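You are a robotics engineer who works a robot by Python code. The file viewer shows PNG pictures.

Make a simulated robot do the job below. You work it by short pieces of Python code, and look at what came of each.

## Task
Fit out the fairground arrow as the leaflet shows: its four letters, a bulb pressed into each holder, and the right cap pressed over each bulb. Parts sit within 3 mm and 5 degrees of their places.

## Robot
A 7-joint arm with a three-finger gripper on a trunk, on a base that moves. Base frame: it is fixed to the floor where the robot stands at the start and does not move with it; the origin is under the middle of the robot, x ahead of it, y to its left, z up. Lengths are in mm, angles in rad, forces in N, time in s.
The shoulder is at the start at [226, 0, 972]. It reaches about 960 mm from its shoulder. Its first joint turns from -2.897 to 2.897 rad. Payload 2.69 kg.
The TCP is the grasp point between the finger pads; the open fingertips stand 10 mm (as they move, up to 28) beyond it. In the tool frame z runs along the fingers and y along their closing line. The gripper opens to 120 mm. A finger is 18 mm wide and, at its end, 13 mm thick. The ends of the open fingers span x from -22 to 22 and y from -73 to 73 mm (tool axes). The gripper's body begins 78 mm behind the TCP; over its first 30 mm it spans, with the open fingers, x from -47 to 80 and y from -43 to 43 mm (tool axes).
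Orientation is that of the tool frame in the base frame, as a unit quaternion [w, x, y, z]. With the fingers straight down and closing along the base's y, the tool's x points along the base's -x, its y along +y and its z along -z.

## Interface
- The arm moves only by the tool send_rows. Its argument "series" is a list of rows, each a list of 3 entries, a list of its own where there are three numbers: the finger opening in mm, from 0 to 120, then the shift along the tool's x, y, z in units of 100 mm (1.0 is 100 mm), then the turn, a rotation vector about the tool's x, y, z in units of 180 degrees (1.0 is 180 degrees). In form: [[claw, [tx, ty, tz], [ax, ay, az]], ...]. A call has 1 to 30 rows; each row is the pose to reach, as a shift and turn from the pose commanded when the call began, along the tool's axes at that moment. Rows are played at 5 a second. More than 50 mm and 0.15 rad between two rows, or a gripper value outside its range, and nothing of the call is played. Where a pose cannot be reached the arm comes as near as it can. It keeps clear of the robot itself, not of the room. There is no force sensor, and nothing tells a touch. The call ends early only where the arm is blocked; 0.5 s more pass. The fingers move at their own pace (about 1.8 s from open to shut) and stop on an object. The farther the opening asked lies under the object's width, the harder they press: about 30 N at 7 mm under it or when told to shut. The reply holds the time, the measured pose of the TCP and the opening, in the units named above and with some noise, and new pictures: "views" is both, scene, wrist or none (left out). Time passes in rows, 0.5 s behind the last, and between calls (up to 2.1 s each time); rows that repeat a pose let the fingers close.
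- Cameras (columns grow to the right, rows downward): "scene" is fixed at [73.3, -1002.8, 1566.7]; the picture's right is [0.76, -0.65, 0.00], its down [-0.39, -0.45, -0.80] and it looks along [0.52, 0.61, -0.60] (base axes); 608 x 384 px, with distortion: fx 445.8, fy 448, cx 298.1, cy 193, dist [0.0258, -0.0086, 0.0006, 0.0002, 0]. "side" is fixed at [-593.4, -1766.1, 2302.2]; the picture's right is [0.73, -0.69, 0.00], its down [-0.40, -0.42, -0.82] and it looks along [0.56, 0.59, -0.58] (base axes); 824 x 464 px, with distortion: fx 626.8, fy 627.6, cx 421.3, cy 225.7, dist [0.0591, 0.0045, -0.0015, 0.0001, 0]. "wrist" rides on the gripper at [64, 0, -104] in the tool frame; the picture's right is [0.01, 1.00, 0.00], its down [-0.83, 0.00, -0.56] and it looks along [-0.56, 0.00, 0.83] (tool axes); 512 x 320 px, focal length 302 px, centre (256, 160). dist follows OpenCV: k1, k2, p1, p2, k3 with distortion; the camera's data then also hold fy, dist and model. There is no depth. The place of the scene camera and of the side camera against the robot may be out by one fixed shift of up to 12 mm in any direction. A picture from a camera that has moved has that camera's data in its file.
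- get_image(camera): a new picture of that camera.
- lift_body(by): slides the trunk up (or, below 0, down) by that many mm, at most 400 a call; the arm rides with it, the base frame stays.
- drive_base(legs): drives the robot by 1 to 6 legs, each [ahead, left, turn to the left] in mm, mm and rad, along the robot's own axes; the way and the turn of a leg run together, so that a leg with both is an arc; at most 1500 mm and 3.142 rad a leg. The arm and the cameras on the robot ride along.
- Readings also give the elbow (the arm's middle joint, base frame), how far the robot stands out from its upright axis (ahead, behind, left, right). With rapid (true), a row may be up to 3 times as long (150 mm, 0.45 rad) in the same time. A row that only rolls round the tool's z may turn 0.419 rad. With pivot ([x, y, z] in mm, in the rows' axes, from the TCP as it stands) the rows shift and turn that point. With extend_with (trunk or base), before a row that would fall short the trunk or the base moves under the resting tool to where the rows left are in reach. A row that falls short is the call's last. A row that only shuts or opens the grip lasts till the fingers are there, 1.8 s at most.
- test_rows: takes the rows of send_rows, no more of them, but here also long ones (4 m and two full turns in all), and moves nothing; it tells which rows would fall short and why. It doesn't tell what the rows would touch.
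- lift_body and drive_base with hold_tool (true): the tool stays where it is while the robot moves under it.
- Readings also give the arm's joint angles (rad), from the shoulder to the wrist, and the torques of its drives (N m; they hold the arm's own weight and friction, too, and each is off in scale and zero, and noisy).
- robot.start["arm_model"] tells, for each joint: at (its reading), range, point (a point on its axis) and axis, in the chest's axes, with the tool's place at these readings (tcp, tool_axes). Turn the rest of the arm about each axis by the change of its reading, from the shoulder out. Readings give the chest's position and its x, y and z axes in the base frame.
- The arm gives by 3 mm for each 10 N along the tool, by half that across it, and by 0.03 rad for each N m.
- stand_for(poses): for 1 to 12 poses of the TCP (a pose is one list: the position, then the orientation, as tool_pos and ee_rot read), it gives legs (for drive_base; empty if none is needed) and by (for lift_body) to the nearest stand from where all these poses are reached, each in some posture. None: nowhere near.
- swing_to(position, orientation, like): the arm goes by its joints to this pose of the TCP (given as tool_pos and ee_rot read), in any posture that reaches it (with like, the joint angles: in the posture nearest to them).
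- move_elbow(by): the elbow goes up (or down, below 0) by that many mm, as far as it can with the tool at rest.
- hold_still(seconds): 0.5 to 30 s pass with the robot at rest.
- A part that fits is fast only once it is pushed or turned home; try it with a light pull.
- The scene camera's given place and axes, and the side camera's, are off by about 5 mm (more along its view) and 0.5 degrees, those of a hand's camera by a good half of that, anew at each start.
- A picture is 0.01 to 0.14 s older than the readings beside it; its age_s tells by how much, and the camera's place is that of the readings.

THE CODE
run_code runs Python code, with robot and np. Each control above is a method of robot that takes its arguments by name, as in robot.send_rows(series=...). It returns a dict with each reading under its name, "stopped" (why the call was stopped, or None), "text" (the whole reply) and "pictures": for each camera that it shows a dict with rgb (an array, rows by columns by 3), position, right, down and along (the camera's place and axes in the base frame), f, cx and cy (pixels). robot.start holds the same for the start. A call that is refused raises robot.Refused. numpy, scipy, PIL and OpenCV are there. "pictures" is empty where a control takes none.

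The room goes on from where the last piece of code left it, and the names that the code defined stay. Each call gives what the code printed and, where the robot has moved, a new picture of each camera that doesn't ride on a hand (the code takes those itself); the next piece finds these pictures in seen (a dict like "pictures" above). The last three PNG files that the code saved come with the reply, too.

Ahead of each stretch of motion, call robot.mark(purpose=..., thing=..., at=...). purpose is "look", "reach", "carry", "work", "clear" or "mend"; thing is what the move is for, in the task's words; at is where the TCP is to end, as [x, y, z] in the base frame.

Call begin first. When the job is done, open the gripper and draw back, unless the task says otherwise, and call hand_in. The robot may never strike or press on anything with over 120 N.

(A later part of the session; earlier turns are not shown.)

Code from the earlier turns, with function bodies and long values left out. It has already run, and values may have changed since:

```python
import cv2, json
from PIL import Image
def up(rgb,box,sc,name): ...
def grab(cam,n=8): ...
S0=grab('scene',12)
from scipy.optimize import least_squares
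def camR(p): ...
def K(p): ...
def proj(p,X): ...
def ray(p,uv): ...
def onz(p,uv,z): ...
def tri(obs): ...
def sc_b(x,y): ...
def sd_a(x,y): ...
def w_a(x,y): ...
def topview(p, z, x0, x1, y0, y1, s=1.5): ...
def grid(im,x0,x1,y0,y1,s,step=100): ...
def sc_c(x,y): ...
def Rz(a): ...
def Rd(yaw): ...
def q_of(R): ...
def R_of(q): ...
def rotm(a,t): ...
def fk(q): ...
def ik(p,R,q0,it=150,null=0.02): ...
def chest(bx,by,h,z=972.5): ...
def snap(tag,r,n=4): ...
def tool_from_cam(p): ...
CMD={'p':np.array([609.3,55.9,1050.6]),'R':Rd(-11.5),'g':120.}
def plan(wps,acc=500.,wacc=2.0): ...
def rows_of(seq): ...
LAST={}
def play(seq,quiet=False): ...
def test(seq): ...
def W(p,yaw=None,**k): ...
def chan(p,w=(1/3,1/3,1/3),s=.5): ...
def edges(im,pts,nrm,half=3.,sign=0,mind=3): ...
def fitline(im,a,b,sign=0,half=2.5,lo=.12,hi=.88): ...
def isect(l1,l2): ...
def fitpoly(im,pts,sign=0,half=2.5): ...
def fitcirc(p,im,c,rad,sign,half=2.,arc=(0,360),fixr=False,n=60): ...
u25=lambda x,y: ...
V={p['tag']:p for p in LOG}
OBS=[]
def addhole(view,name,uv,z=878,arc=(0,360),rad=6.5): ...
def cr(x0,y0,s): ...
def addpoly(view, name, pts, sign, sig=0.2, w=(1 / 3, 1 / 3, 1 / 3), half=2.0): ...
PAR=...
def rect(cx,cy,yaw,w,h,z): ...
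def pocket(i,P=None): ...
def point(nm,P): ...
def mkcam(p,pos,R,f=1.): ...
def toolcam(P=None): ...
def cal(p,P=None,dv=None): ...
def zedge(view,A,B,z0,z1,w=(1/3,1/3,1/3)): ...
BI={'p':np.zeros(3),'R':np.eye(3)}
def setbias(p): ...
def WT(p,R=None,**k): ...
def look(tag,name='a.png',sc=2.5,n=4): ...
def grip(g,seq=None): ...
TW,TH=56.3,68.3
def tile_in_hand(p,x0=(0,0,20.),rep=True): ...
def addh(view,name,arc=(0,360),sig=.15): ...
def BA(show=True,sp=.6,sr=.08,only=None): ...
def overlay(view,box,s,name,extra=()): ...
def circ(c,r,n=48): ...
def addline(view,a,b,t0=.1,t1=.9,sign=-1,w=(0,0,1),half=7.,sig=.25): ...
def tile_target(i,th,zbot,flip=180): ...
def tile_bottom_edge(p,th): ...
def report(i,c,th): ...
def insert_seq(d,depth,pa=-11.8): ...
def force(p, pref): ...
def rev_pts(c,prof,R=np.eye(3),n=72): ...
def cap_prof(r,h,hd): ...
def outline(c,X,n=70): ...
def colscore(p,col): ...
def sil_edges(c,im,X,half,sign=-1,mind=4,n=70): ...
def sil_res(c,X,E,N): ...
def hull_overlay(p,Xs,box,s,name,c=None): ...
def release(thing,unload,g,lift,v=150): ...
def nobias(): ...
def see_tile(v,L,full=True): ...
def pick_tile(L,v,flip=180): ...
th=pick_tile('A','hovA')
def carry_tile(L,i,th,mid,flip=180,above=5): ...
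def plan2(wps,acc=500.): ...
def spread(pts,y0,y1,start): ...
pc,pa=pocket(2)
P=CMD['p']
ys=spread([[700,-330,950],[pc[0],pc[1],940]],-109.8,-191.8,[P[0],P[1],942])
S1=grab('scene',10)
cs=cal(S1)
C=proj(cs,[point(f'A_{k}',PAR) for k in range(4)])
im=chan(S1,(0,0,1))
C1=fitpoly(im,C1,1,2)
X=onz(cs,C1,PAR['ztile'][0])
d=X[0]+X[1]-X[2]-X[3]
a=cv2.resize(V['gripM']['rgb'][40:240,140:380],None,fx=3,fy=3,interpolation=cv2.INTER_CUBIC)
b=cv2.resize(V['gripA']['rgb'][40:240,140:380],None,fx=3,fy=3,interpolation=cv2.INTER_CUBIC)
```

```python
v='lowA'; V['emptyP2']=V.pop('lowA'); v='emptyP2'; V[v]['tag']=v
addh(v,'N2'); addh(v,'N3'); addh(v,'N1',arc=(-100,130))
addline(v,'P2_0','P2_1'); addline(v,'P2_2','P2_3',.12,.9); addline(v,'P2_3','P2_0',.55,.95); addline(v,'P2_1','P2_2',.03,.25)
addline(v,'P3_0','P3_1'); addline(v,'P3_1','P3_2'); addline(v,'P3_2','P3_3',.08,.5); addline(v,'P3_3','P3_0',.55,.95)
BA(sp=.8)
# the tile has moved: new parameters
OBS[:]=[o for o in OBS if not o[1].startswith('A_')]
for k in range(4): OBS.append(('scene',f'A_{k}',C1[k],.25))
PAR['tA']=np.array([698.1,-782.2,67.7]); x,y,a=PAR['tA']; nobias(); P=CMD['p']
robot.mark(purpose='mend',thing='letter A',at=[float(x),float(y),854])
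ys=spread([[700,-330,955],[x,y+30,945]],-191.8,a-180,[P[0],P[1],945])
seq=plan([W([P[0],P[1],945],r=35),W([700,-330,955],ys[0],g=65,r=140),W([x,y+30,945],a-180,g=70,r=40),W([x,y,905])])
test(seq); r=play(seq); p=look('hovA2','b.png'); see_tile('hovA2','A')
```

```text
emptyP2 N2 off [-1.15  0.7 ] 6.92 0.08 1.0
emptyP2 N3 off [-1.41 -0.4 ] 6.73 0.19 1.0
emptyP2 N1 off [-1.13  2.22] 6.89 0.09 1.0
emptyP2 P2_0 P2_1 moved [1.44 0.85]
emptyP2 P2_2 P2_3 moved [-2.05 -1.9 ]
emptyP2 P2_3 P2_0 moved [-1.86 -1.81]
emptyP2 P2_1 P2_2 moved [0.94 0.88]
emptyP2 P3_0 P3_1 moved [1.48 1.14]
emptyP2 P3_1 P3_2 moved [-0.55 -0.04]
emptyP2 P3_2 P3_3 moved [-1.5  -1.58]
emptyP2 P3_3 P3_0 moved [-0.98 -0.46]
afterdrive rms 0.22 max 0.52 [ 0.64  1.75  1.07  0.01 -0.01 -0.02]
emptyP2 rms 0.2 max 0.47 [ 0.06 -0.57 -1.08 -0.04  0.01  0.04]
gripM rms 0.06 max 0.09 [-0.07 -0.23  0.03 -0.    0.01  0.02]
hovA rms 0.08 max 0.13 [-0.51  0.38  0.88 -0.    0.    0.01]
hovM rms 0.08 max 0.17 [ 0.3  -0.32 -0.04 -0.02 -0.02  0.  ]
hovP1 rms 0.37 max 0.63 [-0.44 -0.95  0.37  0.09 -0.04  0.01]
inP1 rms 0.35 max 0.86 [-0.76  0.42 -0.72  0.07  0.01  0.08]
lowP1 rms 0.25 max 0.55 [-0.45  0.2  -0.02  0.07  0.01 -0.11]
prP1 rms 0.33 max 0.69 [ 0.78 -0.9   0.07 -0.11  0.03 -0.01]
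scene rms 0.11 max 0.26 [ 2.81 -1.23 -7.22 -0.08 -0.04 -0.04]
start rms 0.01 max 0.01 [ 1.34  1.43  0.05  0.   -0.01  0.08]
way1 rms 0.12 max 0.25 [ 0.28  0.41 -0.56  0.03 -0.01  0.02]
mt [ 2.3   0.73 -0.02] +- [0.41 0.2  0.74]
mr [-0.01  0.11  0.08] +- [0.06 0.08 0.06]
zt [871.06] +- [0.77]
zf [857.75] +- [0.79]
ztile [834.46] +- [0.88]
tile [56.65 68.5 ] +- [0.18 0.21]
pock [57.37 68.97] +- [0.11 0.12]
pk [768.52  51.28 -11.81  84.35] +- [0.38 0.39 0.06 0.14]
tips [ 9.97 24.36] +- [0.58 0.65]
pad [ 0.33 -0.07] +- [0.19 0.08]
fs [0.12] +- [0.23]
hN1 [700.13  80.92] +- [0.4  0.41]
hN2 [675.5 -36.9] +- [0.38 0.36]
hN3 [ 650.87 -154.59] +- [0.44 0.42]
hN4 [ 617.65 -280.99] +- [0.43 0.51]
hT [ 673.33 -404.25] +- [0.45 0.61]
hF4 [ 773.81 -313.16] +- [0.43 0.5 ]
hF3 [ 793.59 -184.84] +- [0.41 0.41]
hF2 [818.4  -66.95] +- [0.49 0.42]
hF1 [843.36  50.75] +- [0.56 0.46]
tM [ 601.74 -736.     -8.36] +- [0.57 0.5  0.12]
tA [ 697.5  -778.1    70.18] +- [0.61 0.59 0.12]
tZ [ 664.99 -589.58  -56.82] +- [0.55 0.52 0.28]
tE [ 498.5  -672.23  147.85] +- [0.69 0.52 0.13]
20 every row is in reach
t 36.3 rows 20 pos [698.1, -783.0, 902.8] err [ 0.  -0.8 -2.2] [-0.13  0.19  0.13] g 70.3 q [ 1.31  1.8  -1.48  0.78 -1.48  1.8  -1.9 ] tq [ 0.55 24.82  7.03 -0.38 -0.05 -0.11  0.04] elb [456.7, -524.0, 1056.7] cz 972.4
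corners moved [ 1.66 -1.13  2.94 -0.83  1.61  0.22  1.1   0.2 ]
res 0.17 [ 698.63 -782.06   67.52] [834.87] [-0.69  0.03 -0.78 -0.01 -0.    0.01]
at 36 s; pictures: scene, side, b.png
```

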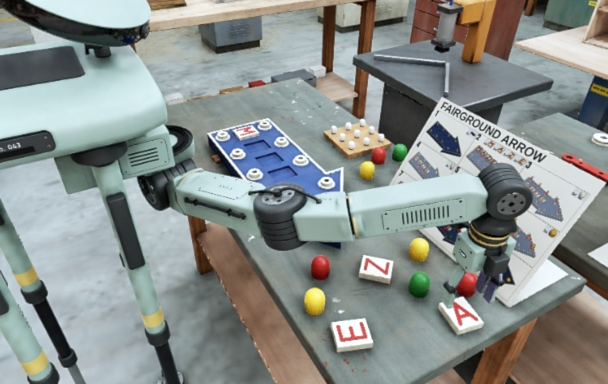

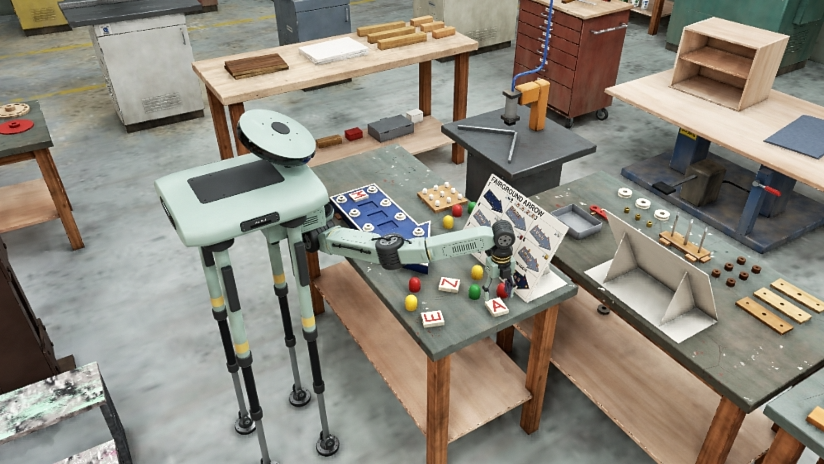

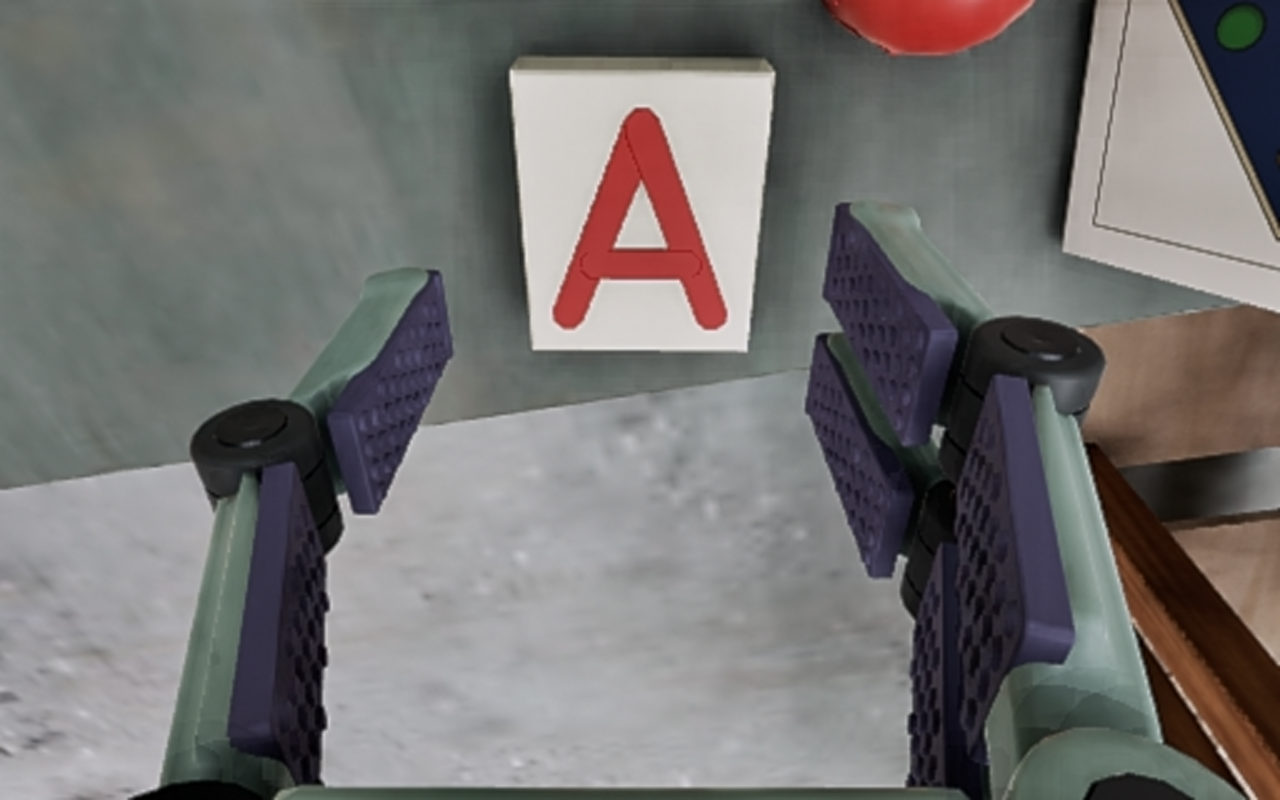

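```python
def pick_tile(L,v,flip=180,purpose='carry'):
    setbias(V[v]); x,y,a=PAR['t'+L]; z=PAR['ztile'][0]+19.6
    seq=plan([WT([x,y,z+22],a-flip,g=68,r=12,v=150),WT([x,y,z],g=67,v=70)])
    r=play(grip(0,seq)); p=look('grip'+L,None); th=tile_in_hand(p)
    assert 53<r['grip_width']<58
    P=CMD['p']; robot.mark(purpose=purpose,thing='letter '+L,at=[float(P[0]),float(P[1]),910])
    r=play(plan([W([P[0],P[1],910],v=130)],acc=350)); p=look('lift'+L); th2=tile_in_hand(p,th[:3]); return th,th2
th,th2=pick_tile('A','hovA2',purpose='mend')
```

```text
true TCP [ 697.05 -782.55  904.51] bias [-1.05 -0.35 -0.49] [-0.12  0.16 -0.07]
t 38.4 rows 5 pos [700.4, -781.2, 854.8] err [ 0.71  0.51 -0.16] [ 0.17 -0.06  0.15] g 56.1 q [ 1.35  1.73 -1.49  0.87 -1.49  1.73 -1.85] tq [ 0.2  24.78  7.82 -0.35 -0.05 -0.02 -0.01] elb [442.5, -534.7, 1029.9] cz 972.4
tile in hand [ 0.51 -0.66 19.1  -0.57 -2.98  0.17] res 2.44
t 39.6 rows 4 pos [700.2, -781.2, 909.7] err [ 0.51  0.51 -0.3 ] [ 0.17 -0.06  0.15] g 56.1 q [ 1.3   1.8  -1.47  0.76 -1.47  1.8  -1.9 ] tq [-0.05 25.48  7.07 -0.39 -0.12 -0.04  0.03] elb [456.0, -527.8, 1055.7] cz 972.4
tile in hand [ 2.22 -0.33 18.04  0.19 -4.12 -0.1 ] res 3.38
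at 40 s; pictures: scene, side, a.png
```

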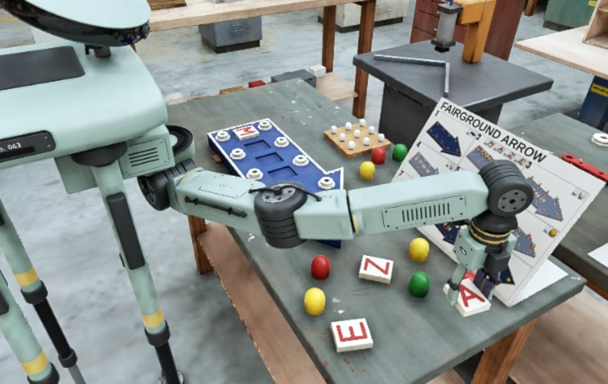

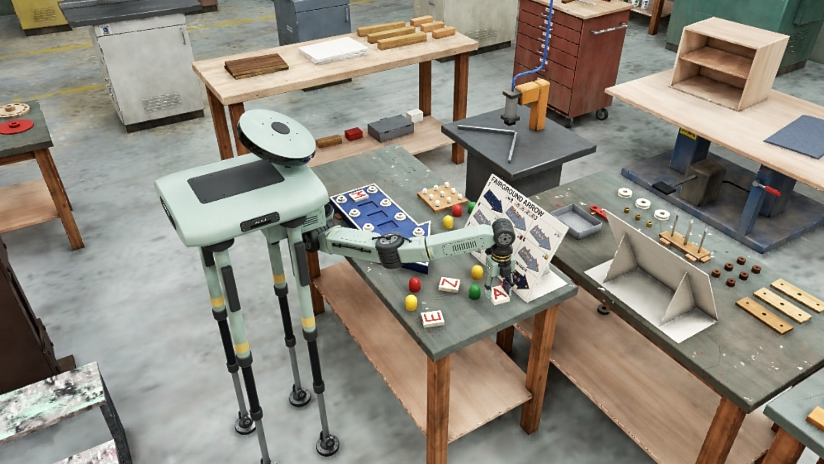

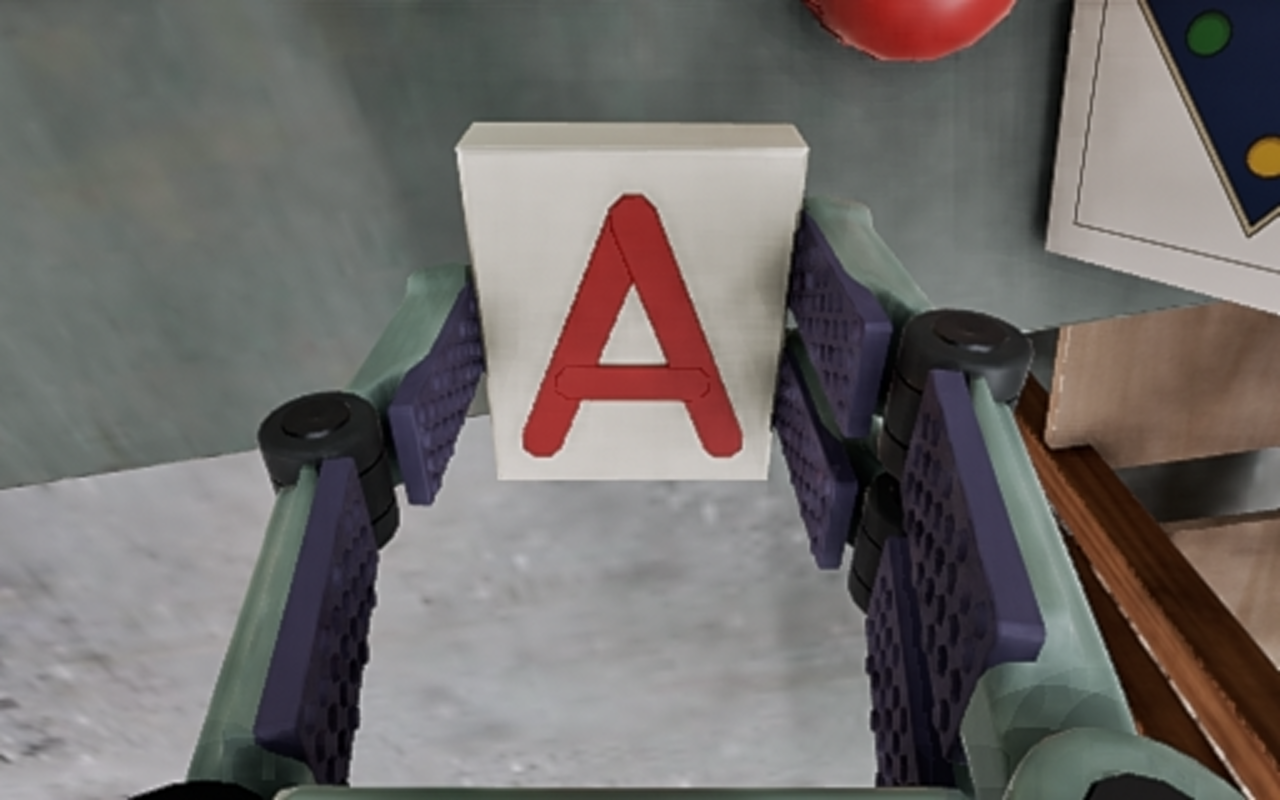

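```python
def tile_in_hand(p,x0=(-.5,-.45,20.3),rep=True,seated=False):
    c=toolcam(); im=chan(p,(.5,.2,.3))
    def cor(x,dz=0): return (Rz(x[3])@np.array([[TH/2,-TW/2,dz],[TH/2,TW/2,dz],[-TH/2,TW/2,dz],[-TH/2,-TW/2,dz]]).T).T+x[:3]
    x=np.r_[x0[:3],0.]
    E=[(0,1,0 if seated else 15.6,.1,.9),(2,3,0,.1,.9),(1,2,0,.02,.2),(1,2,0,.75,.97),(3,0,0,.03,.25),(3,0,0,.65,.98)]
    for half in (6,2.):
        L=[]
        for a,b,dz,t0,t1 in E:
            A,B=cor(x,dz)[[a,b]]; e=proj(c,[A+(B-A)*t0,A+(B-A)*t1]); d=(e[1]-e[0])/np.linalg.norm(e[1]-e[0]); nn=np.array([-d[1],d[0]]); pts=e[0]+np.linspace(0,1,20)[:,None]*(e[1]-e[0])
            Q,ok=edges(im,pts,np.tile(nn,(20,1)),half if not(seated and a==0) else 2,1,2); L.append((a,b,dz,Q[ok]))
        def res(x):
            o=[]
            for a,b,dz,Q in L:
                A,B=proj(c,cor(x,dz)[[a,b]]); d=(B-A)/np.linalg.norm(B-A); o.append((Q-A)@np.array([-d[1],d[0]]))
            return np.concatenate(o)
        f=least_squares(res,x,loss='soft_l1',f_scale=.3); x=f.x
    if rep: print('tile in hand',x,'res',np.median(abs(f.fun)).round(2),abs(f.fun).max().round(2))
    return np.r_[x[:3],0,0,x[3]]
for k in ('gripM','hovP1','lowP1','gripA','liftA'): th=tile_in_hand(V[k])
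def carry_tile(L,i,th,y0,y1,mid,flip=180,above=5):
    BI['p']=np.array([.2,-.3,-.8]); BI['R']=np.eye(3)
    tp,tR=tile_target(i,th,PAR['zf'][0]+above,flip); P=CMD['p']
    robot.mark(purpose='carry',thing='letter '+L,at=(tp-[0,0,above+6]).round(1).tolist())
    ys=spread(mid+[[tp[0],tp[1],940]],y0,y1,[P[0],P[1],942])
    seq=plan([W([P[0],P[1],942],r=30)]+[W(m,ys[k],r=140) for k,m in enumerate(mid)]+[WT([tp[0],tp[1],940],tR,r=32),WT(tp,v=110)])
    test(seq); r=play(seq); return look('low'+L)
p=carry_tile('A',2,th,-112.5,-191.8,[[700,-330,950]])
```

```text
tile in hand [-1.46 -0.24 19.75  0.09] res 0.12 1.77
tile in hand [-1.16 -0.22 19.69  0.12] res 0.11 1.92
tile in hand [-1.28 -0.25 19.71  0.12] res 0.11 1.8
tile in hand [-1.   -0.25 18.93  0.02] res 0.12 1.9
tile in hand [-1.07 -0.14 19.15 -0.1 ] res 0.24 1.94
20 every row is in reach
t 44.0 rows 20 pos [753.4, -32.2, 898.1] err [ 1.32 -0.91  0.2 ] [ 0.1  -0.13 -0.03] g 56.1 q [ 0.54  1.9  -1.29  2.12 -1.15  1.63  1.64] tq [ 0.01 13.37  9.12 -4.23 -0.03  0.15 -0.06] elb [673.4, -383.8, 1098.7] cz 972.9
at 44 s; pictures: scene, side, a.png
```

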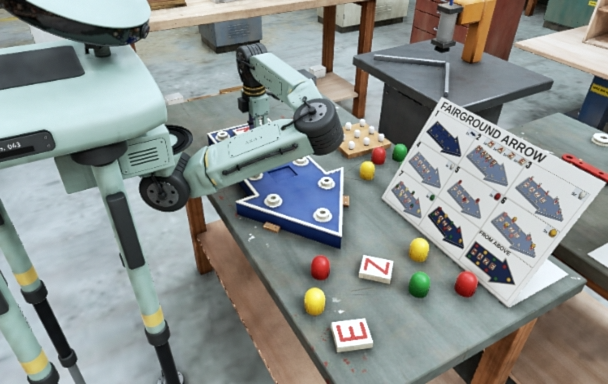

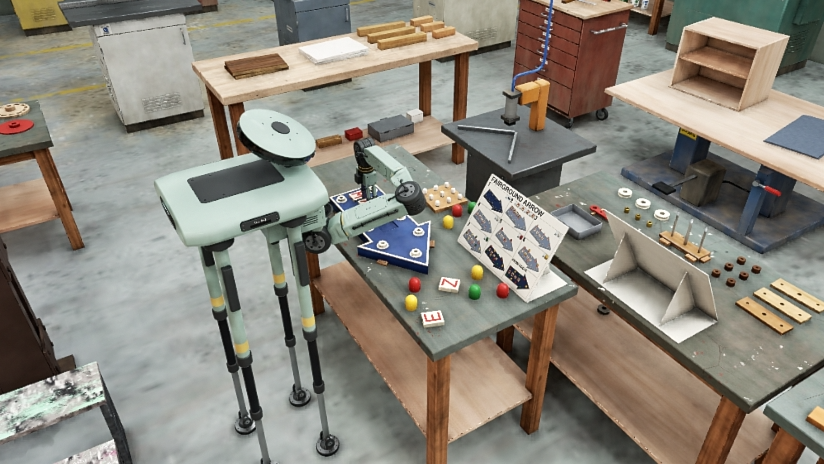

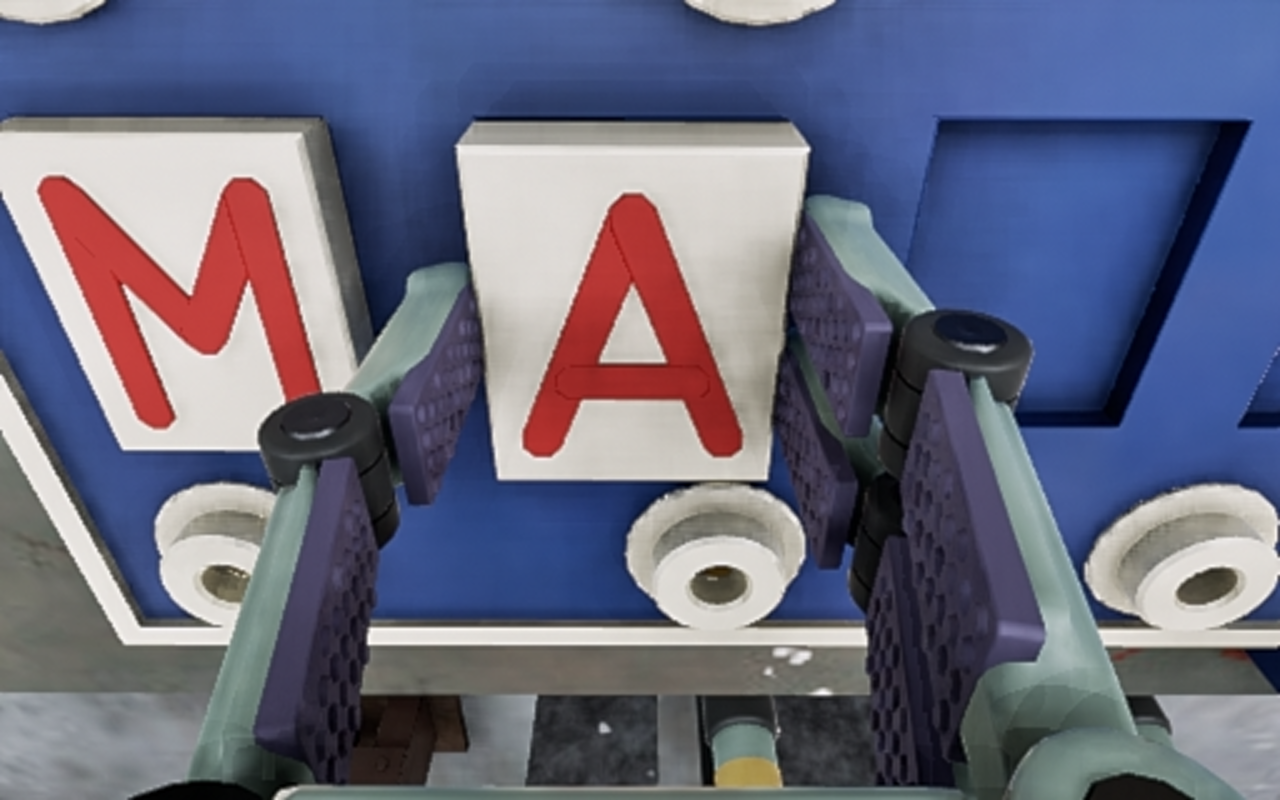

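```python
v='lowA'
addh(v,'N2'); addh(v,'N3'); addline(v,'P3_0','P3_1'); addline(v,'P3_1','P3_2'); addline(v,'P3_2','P3_3',.08,.4); addline(v,'P3_3','P3_0',.65,.95); addline(v,'P4_2','P4_3',.85,.97)
BA(False,only=v,sp=1); print(PAR['v'+v]); c=setbias(V[v]); th=tile_in_hand(V[v]); d=report(2,c,th); overlay(v,(160,0,512,260),4,'a.png')
```

```text
lowA N2 off [-0.68  1.57] 6.95 0.08 1.0
lowA N3 off [-0.96  0.5 ] 6.75 0.13 1.0
lowA P3_0 P3_1 moved [0.47 0.28]
lowA P3_1 P3_2 moved [1.21 1.25]
lowA P3_2 P3_3 moved [-0.86 -0.92]
lowA P3_3 P3_0 moved [-3.1  -2.28]
lowA P4_2 P4_3 moved [-0.78 -0.85]
[-0.39 -1.54 -1.02  0.04  0.01 -0.03]
true TCP [752.71 -31.89 897.48] bias [ 0.63 -0.59 -0.43] [ 0.14 -0.11 -0.11]
tile in hand [-0.82 -0.25 18.71  0.01] res 0.15 1.87
tile bottom vs pocket rim (up,left,z) [0.78 0.01 5.81] yaw -0.22338733095799057
at 44 s; pictures: a.png
```

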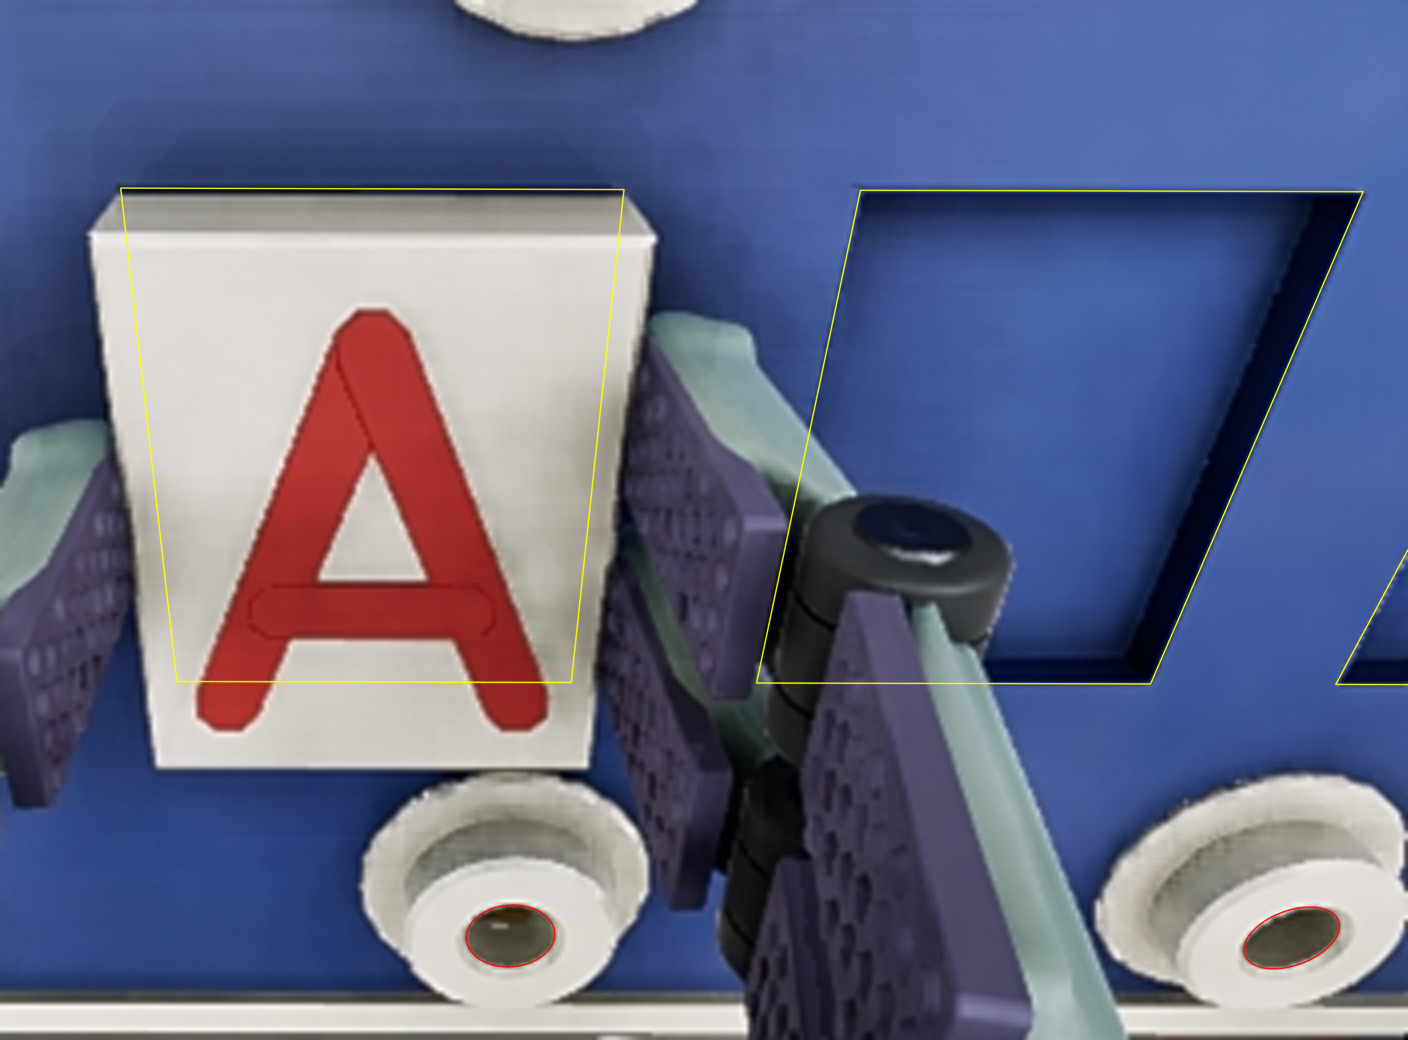

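```python
def insert_seq(d,depth,pa=-11.8):
    sh=-Rz(pa)@np.array([d[0],d[1],0]); P=CMD['p']; R=CMD['R']; g=CMD['g']; tot=d[2]+depth
    return [(P+sh+[0,0,-d[2]*.35],R,g),(P+sh+[0,0,-(d[2]+.5)],R,g),(P+sh+[0,0,-(d[2]+depth*.65)],R,g),(P+sh+[0,0,-tot],R,g)]
r=play(insert_seq(d-[.2,.1,0],7.2)); p=look('inA',None); v='inA'
addh(v,'N2'); addline(v,'P3_0','P3_1',.1,.7); addline(v,'P3_1','P3_2',.3,.9); addline(v,'P3_2','P3_3',.08,.4); addline(v,'P3_3','P3_0',.65,.95)
BA(False,only=v,sp=1); c=setbias(p); th2=tile_in_hand(p,th[:3],seated=True); report(2,c,th); overlay(v,(160,0,512,260),4,'a.png'); print(force(p,V['lowA']))
```

```text
t 45.0 rows 4 pos [752.7, -31.0, 887.7] err [1.16 0.08 2.81] [-0.01 -0.11 -0.03] g 56.1 q [ 0.54  1.89 -1.31  2.13 -1.17  1.61  1.65] tq [-1.83 12.13  6.97 -2.54 -0.07 -0.73  0.02] elb [673.0, -384.1, 1092.6] cz 973.1
inA N2 off [-1.06  0.29] 6.9 0.07 1.0
inA P3_0 P3_1 moved [-0.31 -0.44]
inA P3_1 P3_2 moved [-2.29 -1.54]
inA P3_2 P3_3 moved [-1.2 -1.2]
inA P3_3 P3_0 moved [0.23 0.79]
true TCP [752.25 -31.7  887.44] bias [ 0.71 -0.61  2.54] [ 0.08 -0.11 -0.18]
tile in hand [-0.73 -0.23 18.69  0.04] res 0.18 1.72
tile bottom vs pocket rim (up,left,z) [ 0.29  0.07 -4.23] yaw -0.2949168689767703
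[ 0.94 -4.23  8.38]
at 45 s; pictures: scene, side, a.png
```

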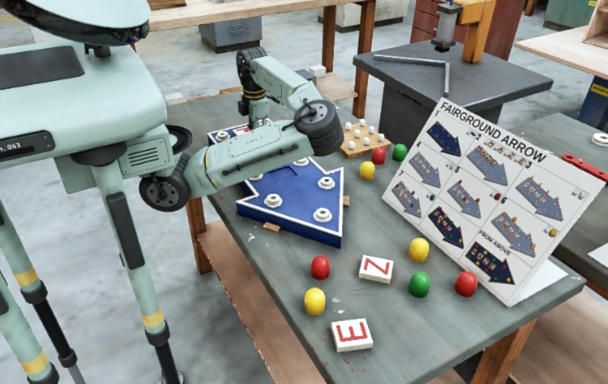

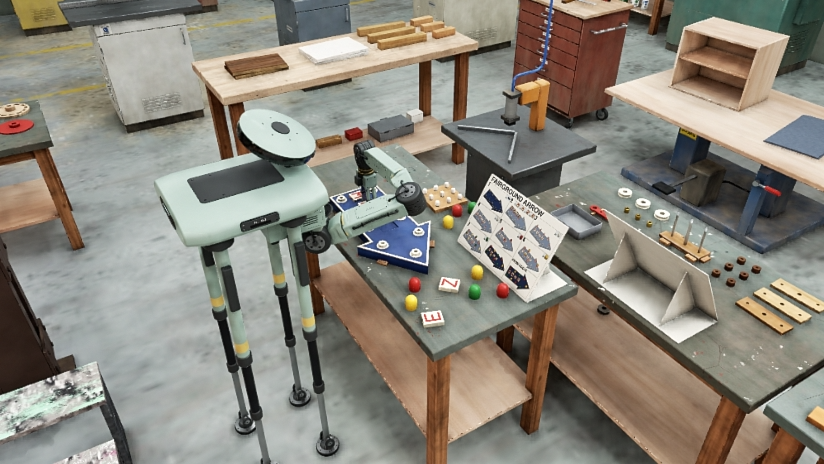

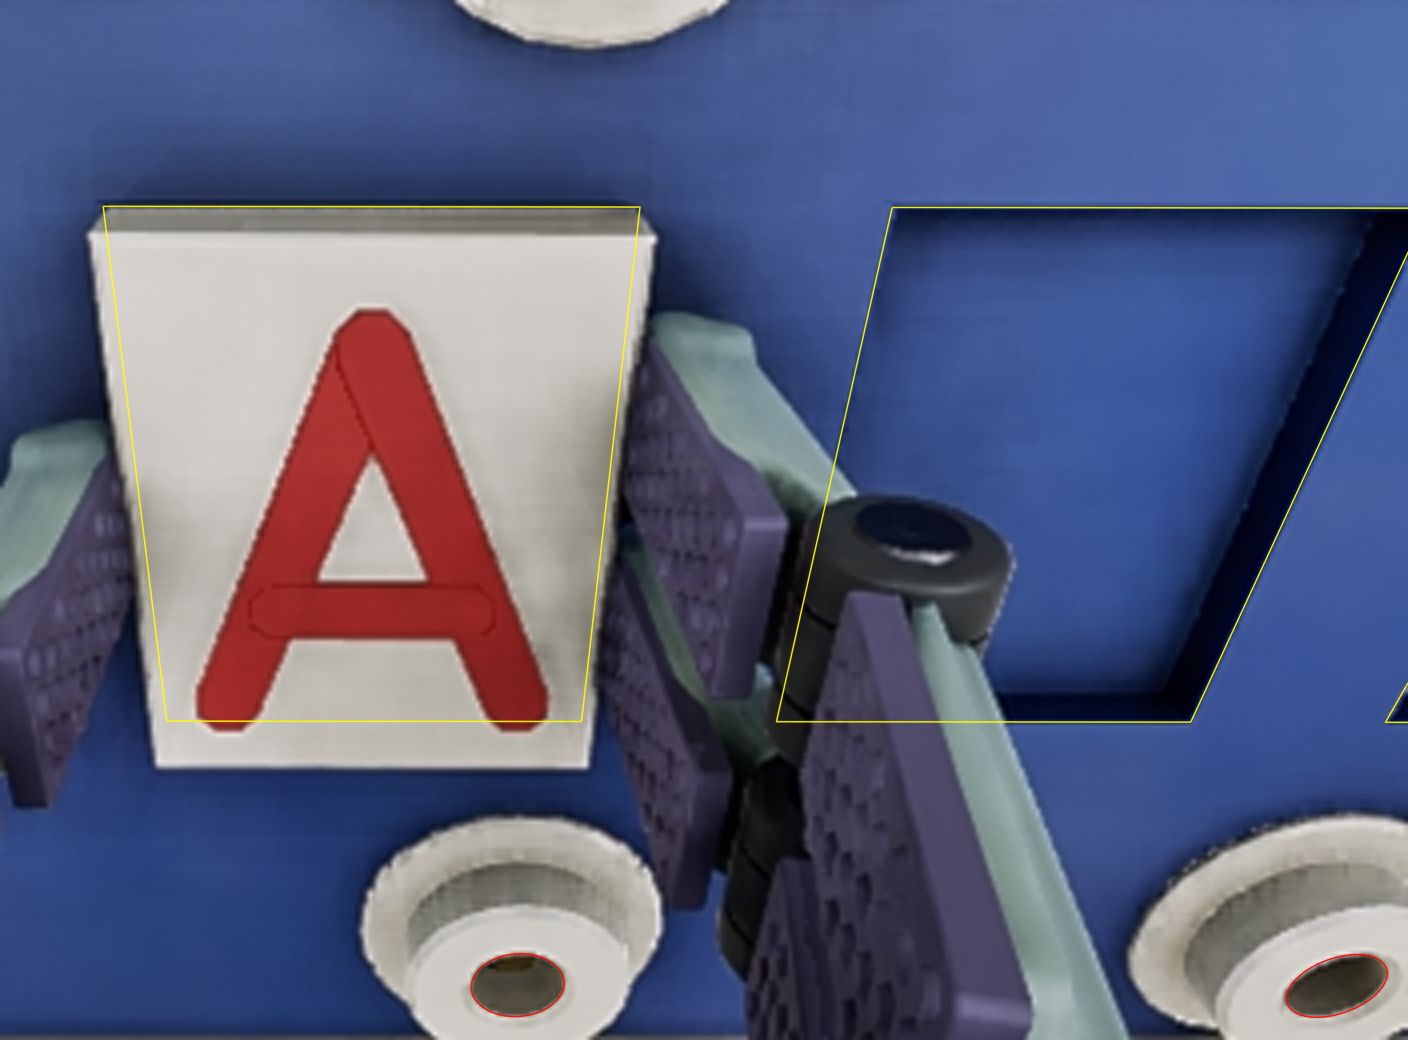

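```python
release('letter A',2.8,68,35); p=look('relA','a.png',2)
x,y,a=PAR['tZ']; nobias()
robot.mark(purpose='reach',thing='letter Z',at=[float(x),float(y),854])
P=CMD['p']; ys=spread([[P[0]-8,P[1]-50,945],[700,-330,948],[x,y+30,940]],-191.8,a-180,P)
seq=plan([W([P[0]-8,P[1]-50,945],ys[0],r=40),W([700,-330,948],ys[1],r=120),W([x,y+30,940],a-180,g=70,r=40),W([x,y,905])])
test(seq); r=play(seq); p=look('hovZ','b.png'); 
c=cal(p); print(proj(c,[point(f'Z_{k}',PAR) for k in range(4)])*2.5)
```

```text
t 46.6 rows 5 pos [753.1, -29.9, 923.2] err [1.56 1.18 0.51] [-0.01 -0.11 -0.03] g 67.8 q [ 0.54  1.93 -1.24  2.08 -1.1   1.66  1.63] tq [-0.48 13.55  9.14 -4.27  0.    0.06 -0.01] elb [667.7, -379.5, 1109.2] cz 972.9
15 every row is in reach
t 50.2 rows 15 pos [665.8, -589.5, 902.8] err [ 0.64 -0.11 -2.2 ] [0.05 0.1  0.01] g 69.2 q [ 1.71  1.84 -1.37  1.75 -1.26  1.72  0.88] tq [-0.02 17.34 10.72 -2.36 -0.2  -0.08  0.03] elb [317.8, -515.7, 1077.3] cz 972.1
[[507.94  84.45]
 [773.55  85.73]
 [746.82 361.65]
 [532.01 360.84]]
at 50 s; pictures: scene, side, a.png, b.png
```

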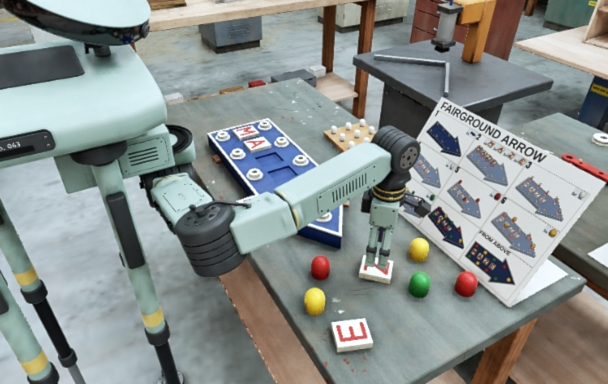

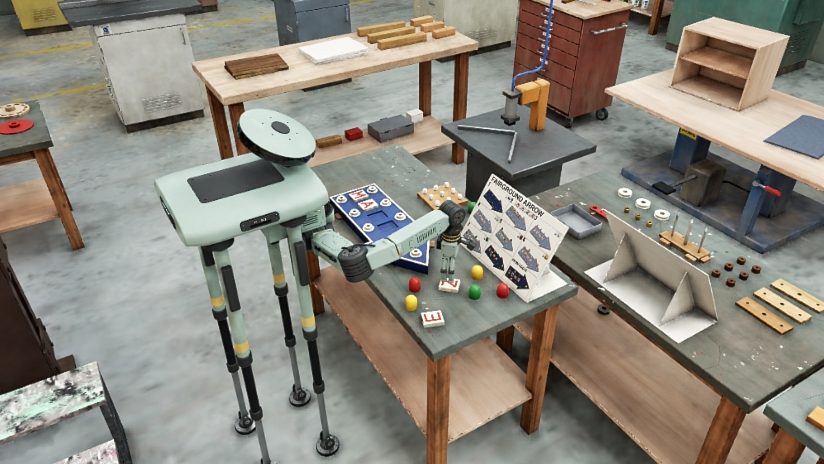

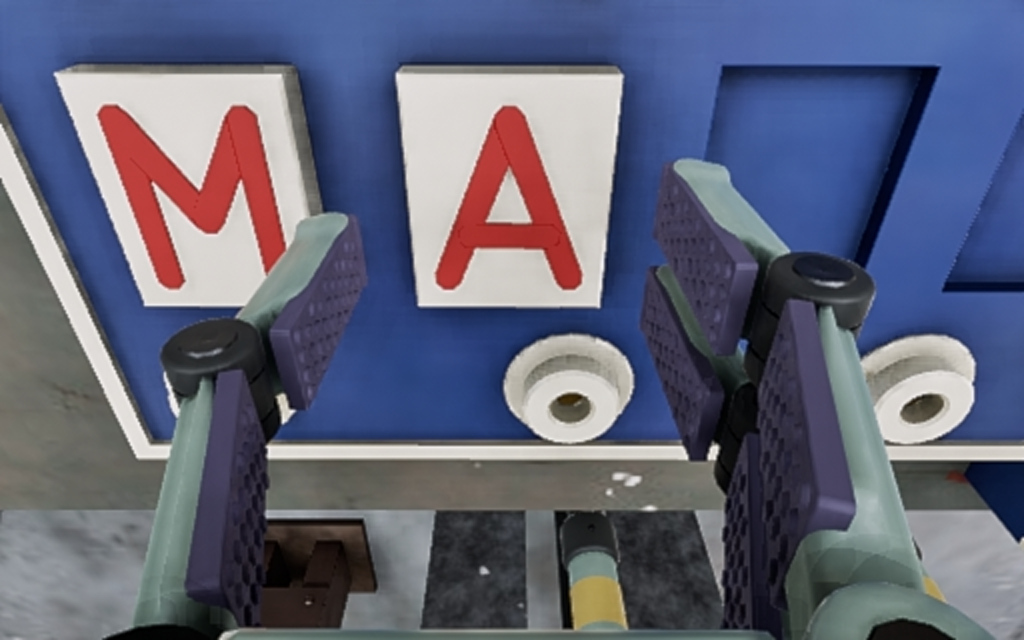

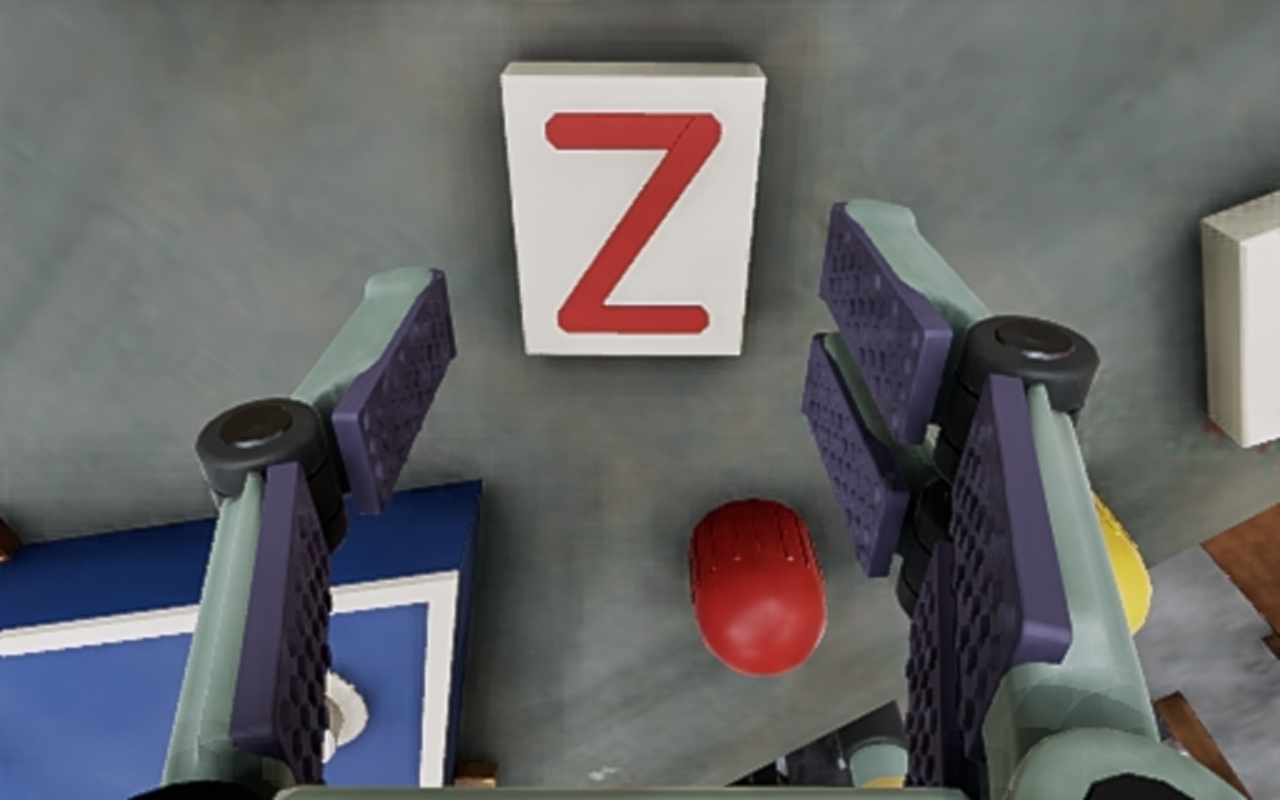

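```python
def see_tile(v,L,full=True):
    c=cal(V[v]); im=chan(V[v],(0,0,1)); C=proj(c,[point(f'{L}_{k}',PAR) for k in range(4)])
    # side and rear edges first, so that the lit front face cannot mislead
    l1=fitline(im,C[1],C[2],1,7); l2=fitline(im,C[2],C[3],1,7); l3=fitline(im,C[3],C[0],1,7)
    sh=(isect(l1,l2)-C[2]+isect(l2,l3)-C[3])/2
    C1=fitpoly(im,C+sh*1.2,1,2.5); C1=fitpoly(im,C1,1,1.6); print('corners moved',(C1-C).ravel())
    for k in range(4): OBS.append((v,f'{L}_{k}',C1[k],.2))
    BA(False,sp=.8,only=None if full else v); c=cal(V[v]); print('res',abs(proj(c,[point(f'{L}_{k}',PAR) for k in range(4)])-C1).max().round(2),PAR['t'+L],PAR['ztile'],PAR['v'+v]); return C1
C1=see_tile('hovZ','Z')
H=cv2.getPerspectiveTransform(C1.astype(np.float32),np.float32([[20,20],[580,20],[580,700],[20,700]])); z=cv2.warpPerspective(V['hovZ']['rgb'],H,(600,720),flags=cv2.INTER_CUBIC)
Image.fromarray(np.hstack([z,z[::-1,::-1]])).save('a.png')
```

```text
corners moved [-3.52 -4.52 -3.36 -3.71 -3.14 -3.04 -3.01 -2.88]
res 0.3 [ 665.74 -589.47  -56.96] [834.92] [-1.99  0.4   0.77 -0.01  0.02  0.01]
at 50 s; pictures: a.png
```

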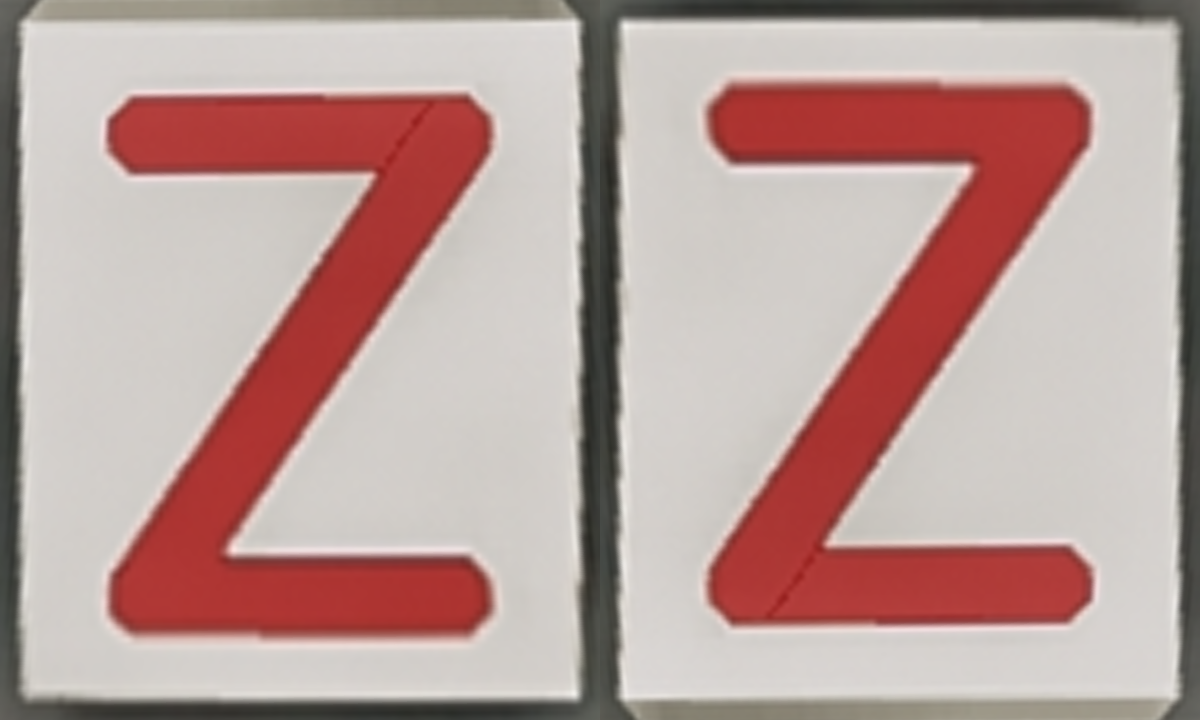

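```python
th,th2=pick_tile('Z','hovZ')
if 54<LAST['r']['grip_width']<58:
    p=carry_tile('Z',3,th2,-237,-191.8,[[700,-350,945]])
```

```text
true TCP [ 665.32 -589.76  903.71] bias [ 0.16 -0.37 -1.29] [ 0.22  0.06 -0.09]
t 52.1 rows 5 pos [666.0, -589.5, 854.2] err [ 0.42 -0.4  -1.61] [ 0.01 -0.09  0.01] g 55.9 q [ 1.72  1.78 -1.44  1.81 -1.33  1.64  0.9 ] tq [ 0.16 17.22 10.75 -2.28 -0.05  0.   -0.02] elb [312.2, -519.6, 1055.6] cz 972.1
tile in hand [ 1.22 -0.27 19.32 -0.08] res 0.11 1.37
t 53.3 rows 4 pos [666.5, -587.5, 910.6] err [0.92 1.6  0.6 ] [-0.05 -0.19  0.16] g 55.9 q [ 1.71  1.85 -1.36  1.75 -1.25  1.72  0.88] tq [-0.11 17.19 10.43 -2.43 -0.14  0.   -0.03] elb [316.1, -514.9, 1082.2] cz 972.1
tile in hand [ 1.29 -0.26 19.32 -0.09] res 0.11 1.51
14 every row is in reach
t 56.5 rows 14 pos [733.3, -113.7, 897.8] err [ 0.54 -0.46 -0.54] [-0.09  0.24 -0.08] g 55.9 q [ 0.81  1.89 -1.22  2.24 -1.1   1.63  1.5 ] tq [ 0.14 12.23  8.74 -3.93 -0.16 -0.05 -0.08] elb [609.3, -450.3, 1096.6] cz 971.9
at 56 s; pictures: scene, side, a.png
```

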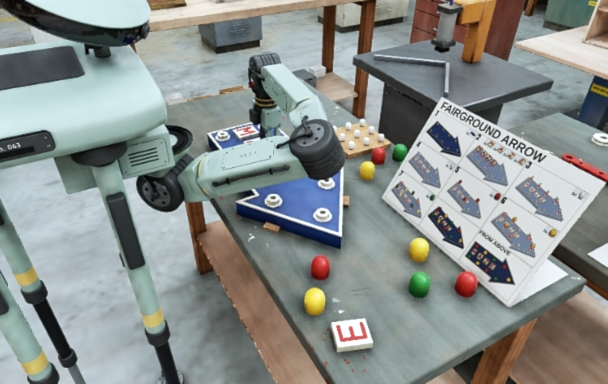

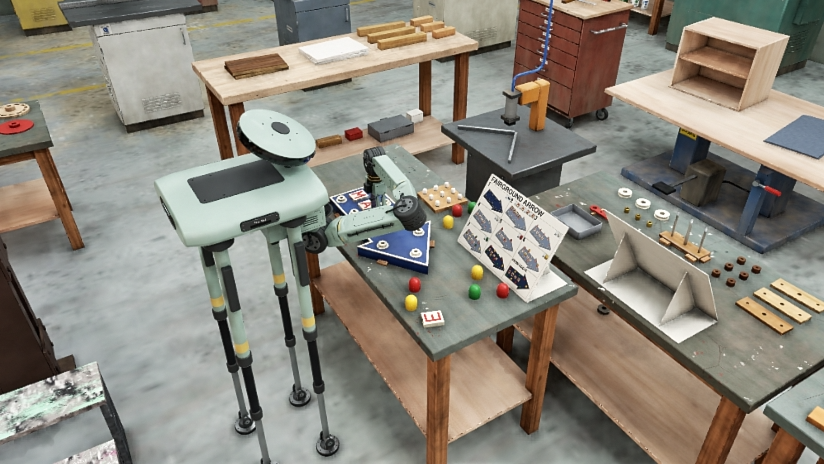

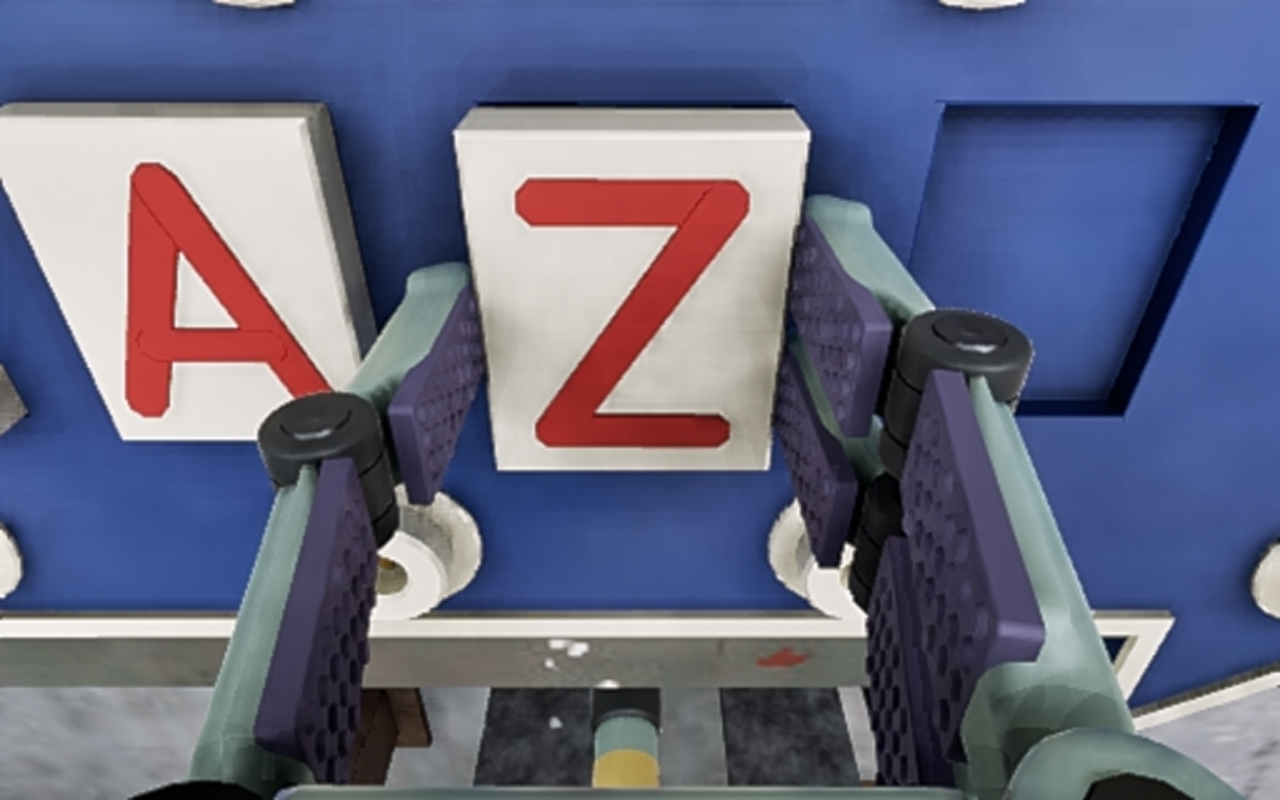

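```python
v='lowZ'
addh(v,'N2',arc=(-160,-20),sig=.3); addline(v,'P4_0','P4_1'); addline(v,'P4_1','P4_2'); addline(v,'P4_2','P4_3',.08,.4); addline(v,'P4_3','P4_0',.65,.95); addline(v,'P3_0','P3_1',half=2.5,sig=.5)
BA(False,only=v,sp=1); print(PAR['v'+v]); c=setbias(V[v]); th=tile_in_hand(V[v],th2); d=report(3,c,th)
ex=[rect(*pocket(2)[0],pocket(2)[1],56.3,68.3,PAR['zf'][0]+9.3)]
overlay(v,(0,20,512,260),3,'a.png',ex); up(V[v]['rgb'],(175,30,335,70),9,'b.png')
```

```text
lowZ N2 off [ 1.35 -0.61] 6.53 0.07 1.0
lowZ P4_0 P4_1 moved [-2.05 -2.04]
lowZ P4_1 P4_2 moved [1.05 1.3 ]
lowZ P4_2 P4_3 moved [1.49 1.5 ]
lowZ P4_3 P4_0 moved [-1.53 -1.3 ]
lowZ P3_0 P3_1 moved [-3.21 -1.95]
[-0.81 -0.24  0.6   0.07  0.01 -0.01]
true TCP [ 733.84 -113.06  898.37] bias [1.08 0.17 0.03] [ 0.11  0.15 -0.24]
tile in hand [ 1.33 -0.25 19.22 -0.11] res 0.11 1.61
tile bottom vs pocket rim (up,left,z) [0.71 0.67 5.93] yaw -0.21732252087119264
at 56 s; pictures: a.png, b.png
```

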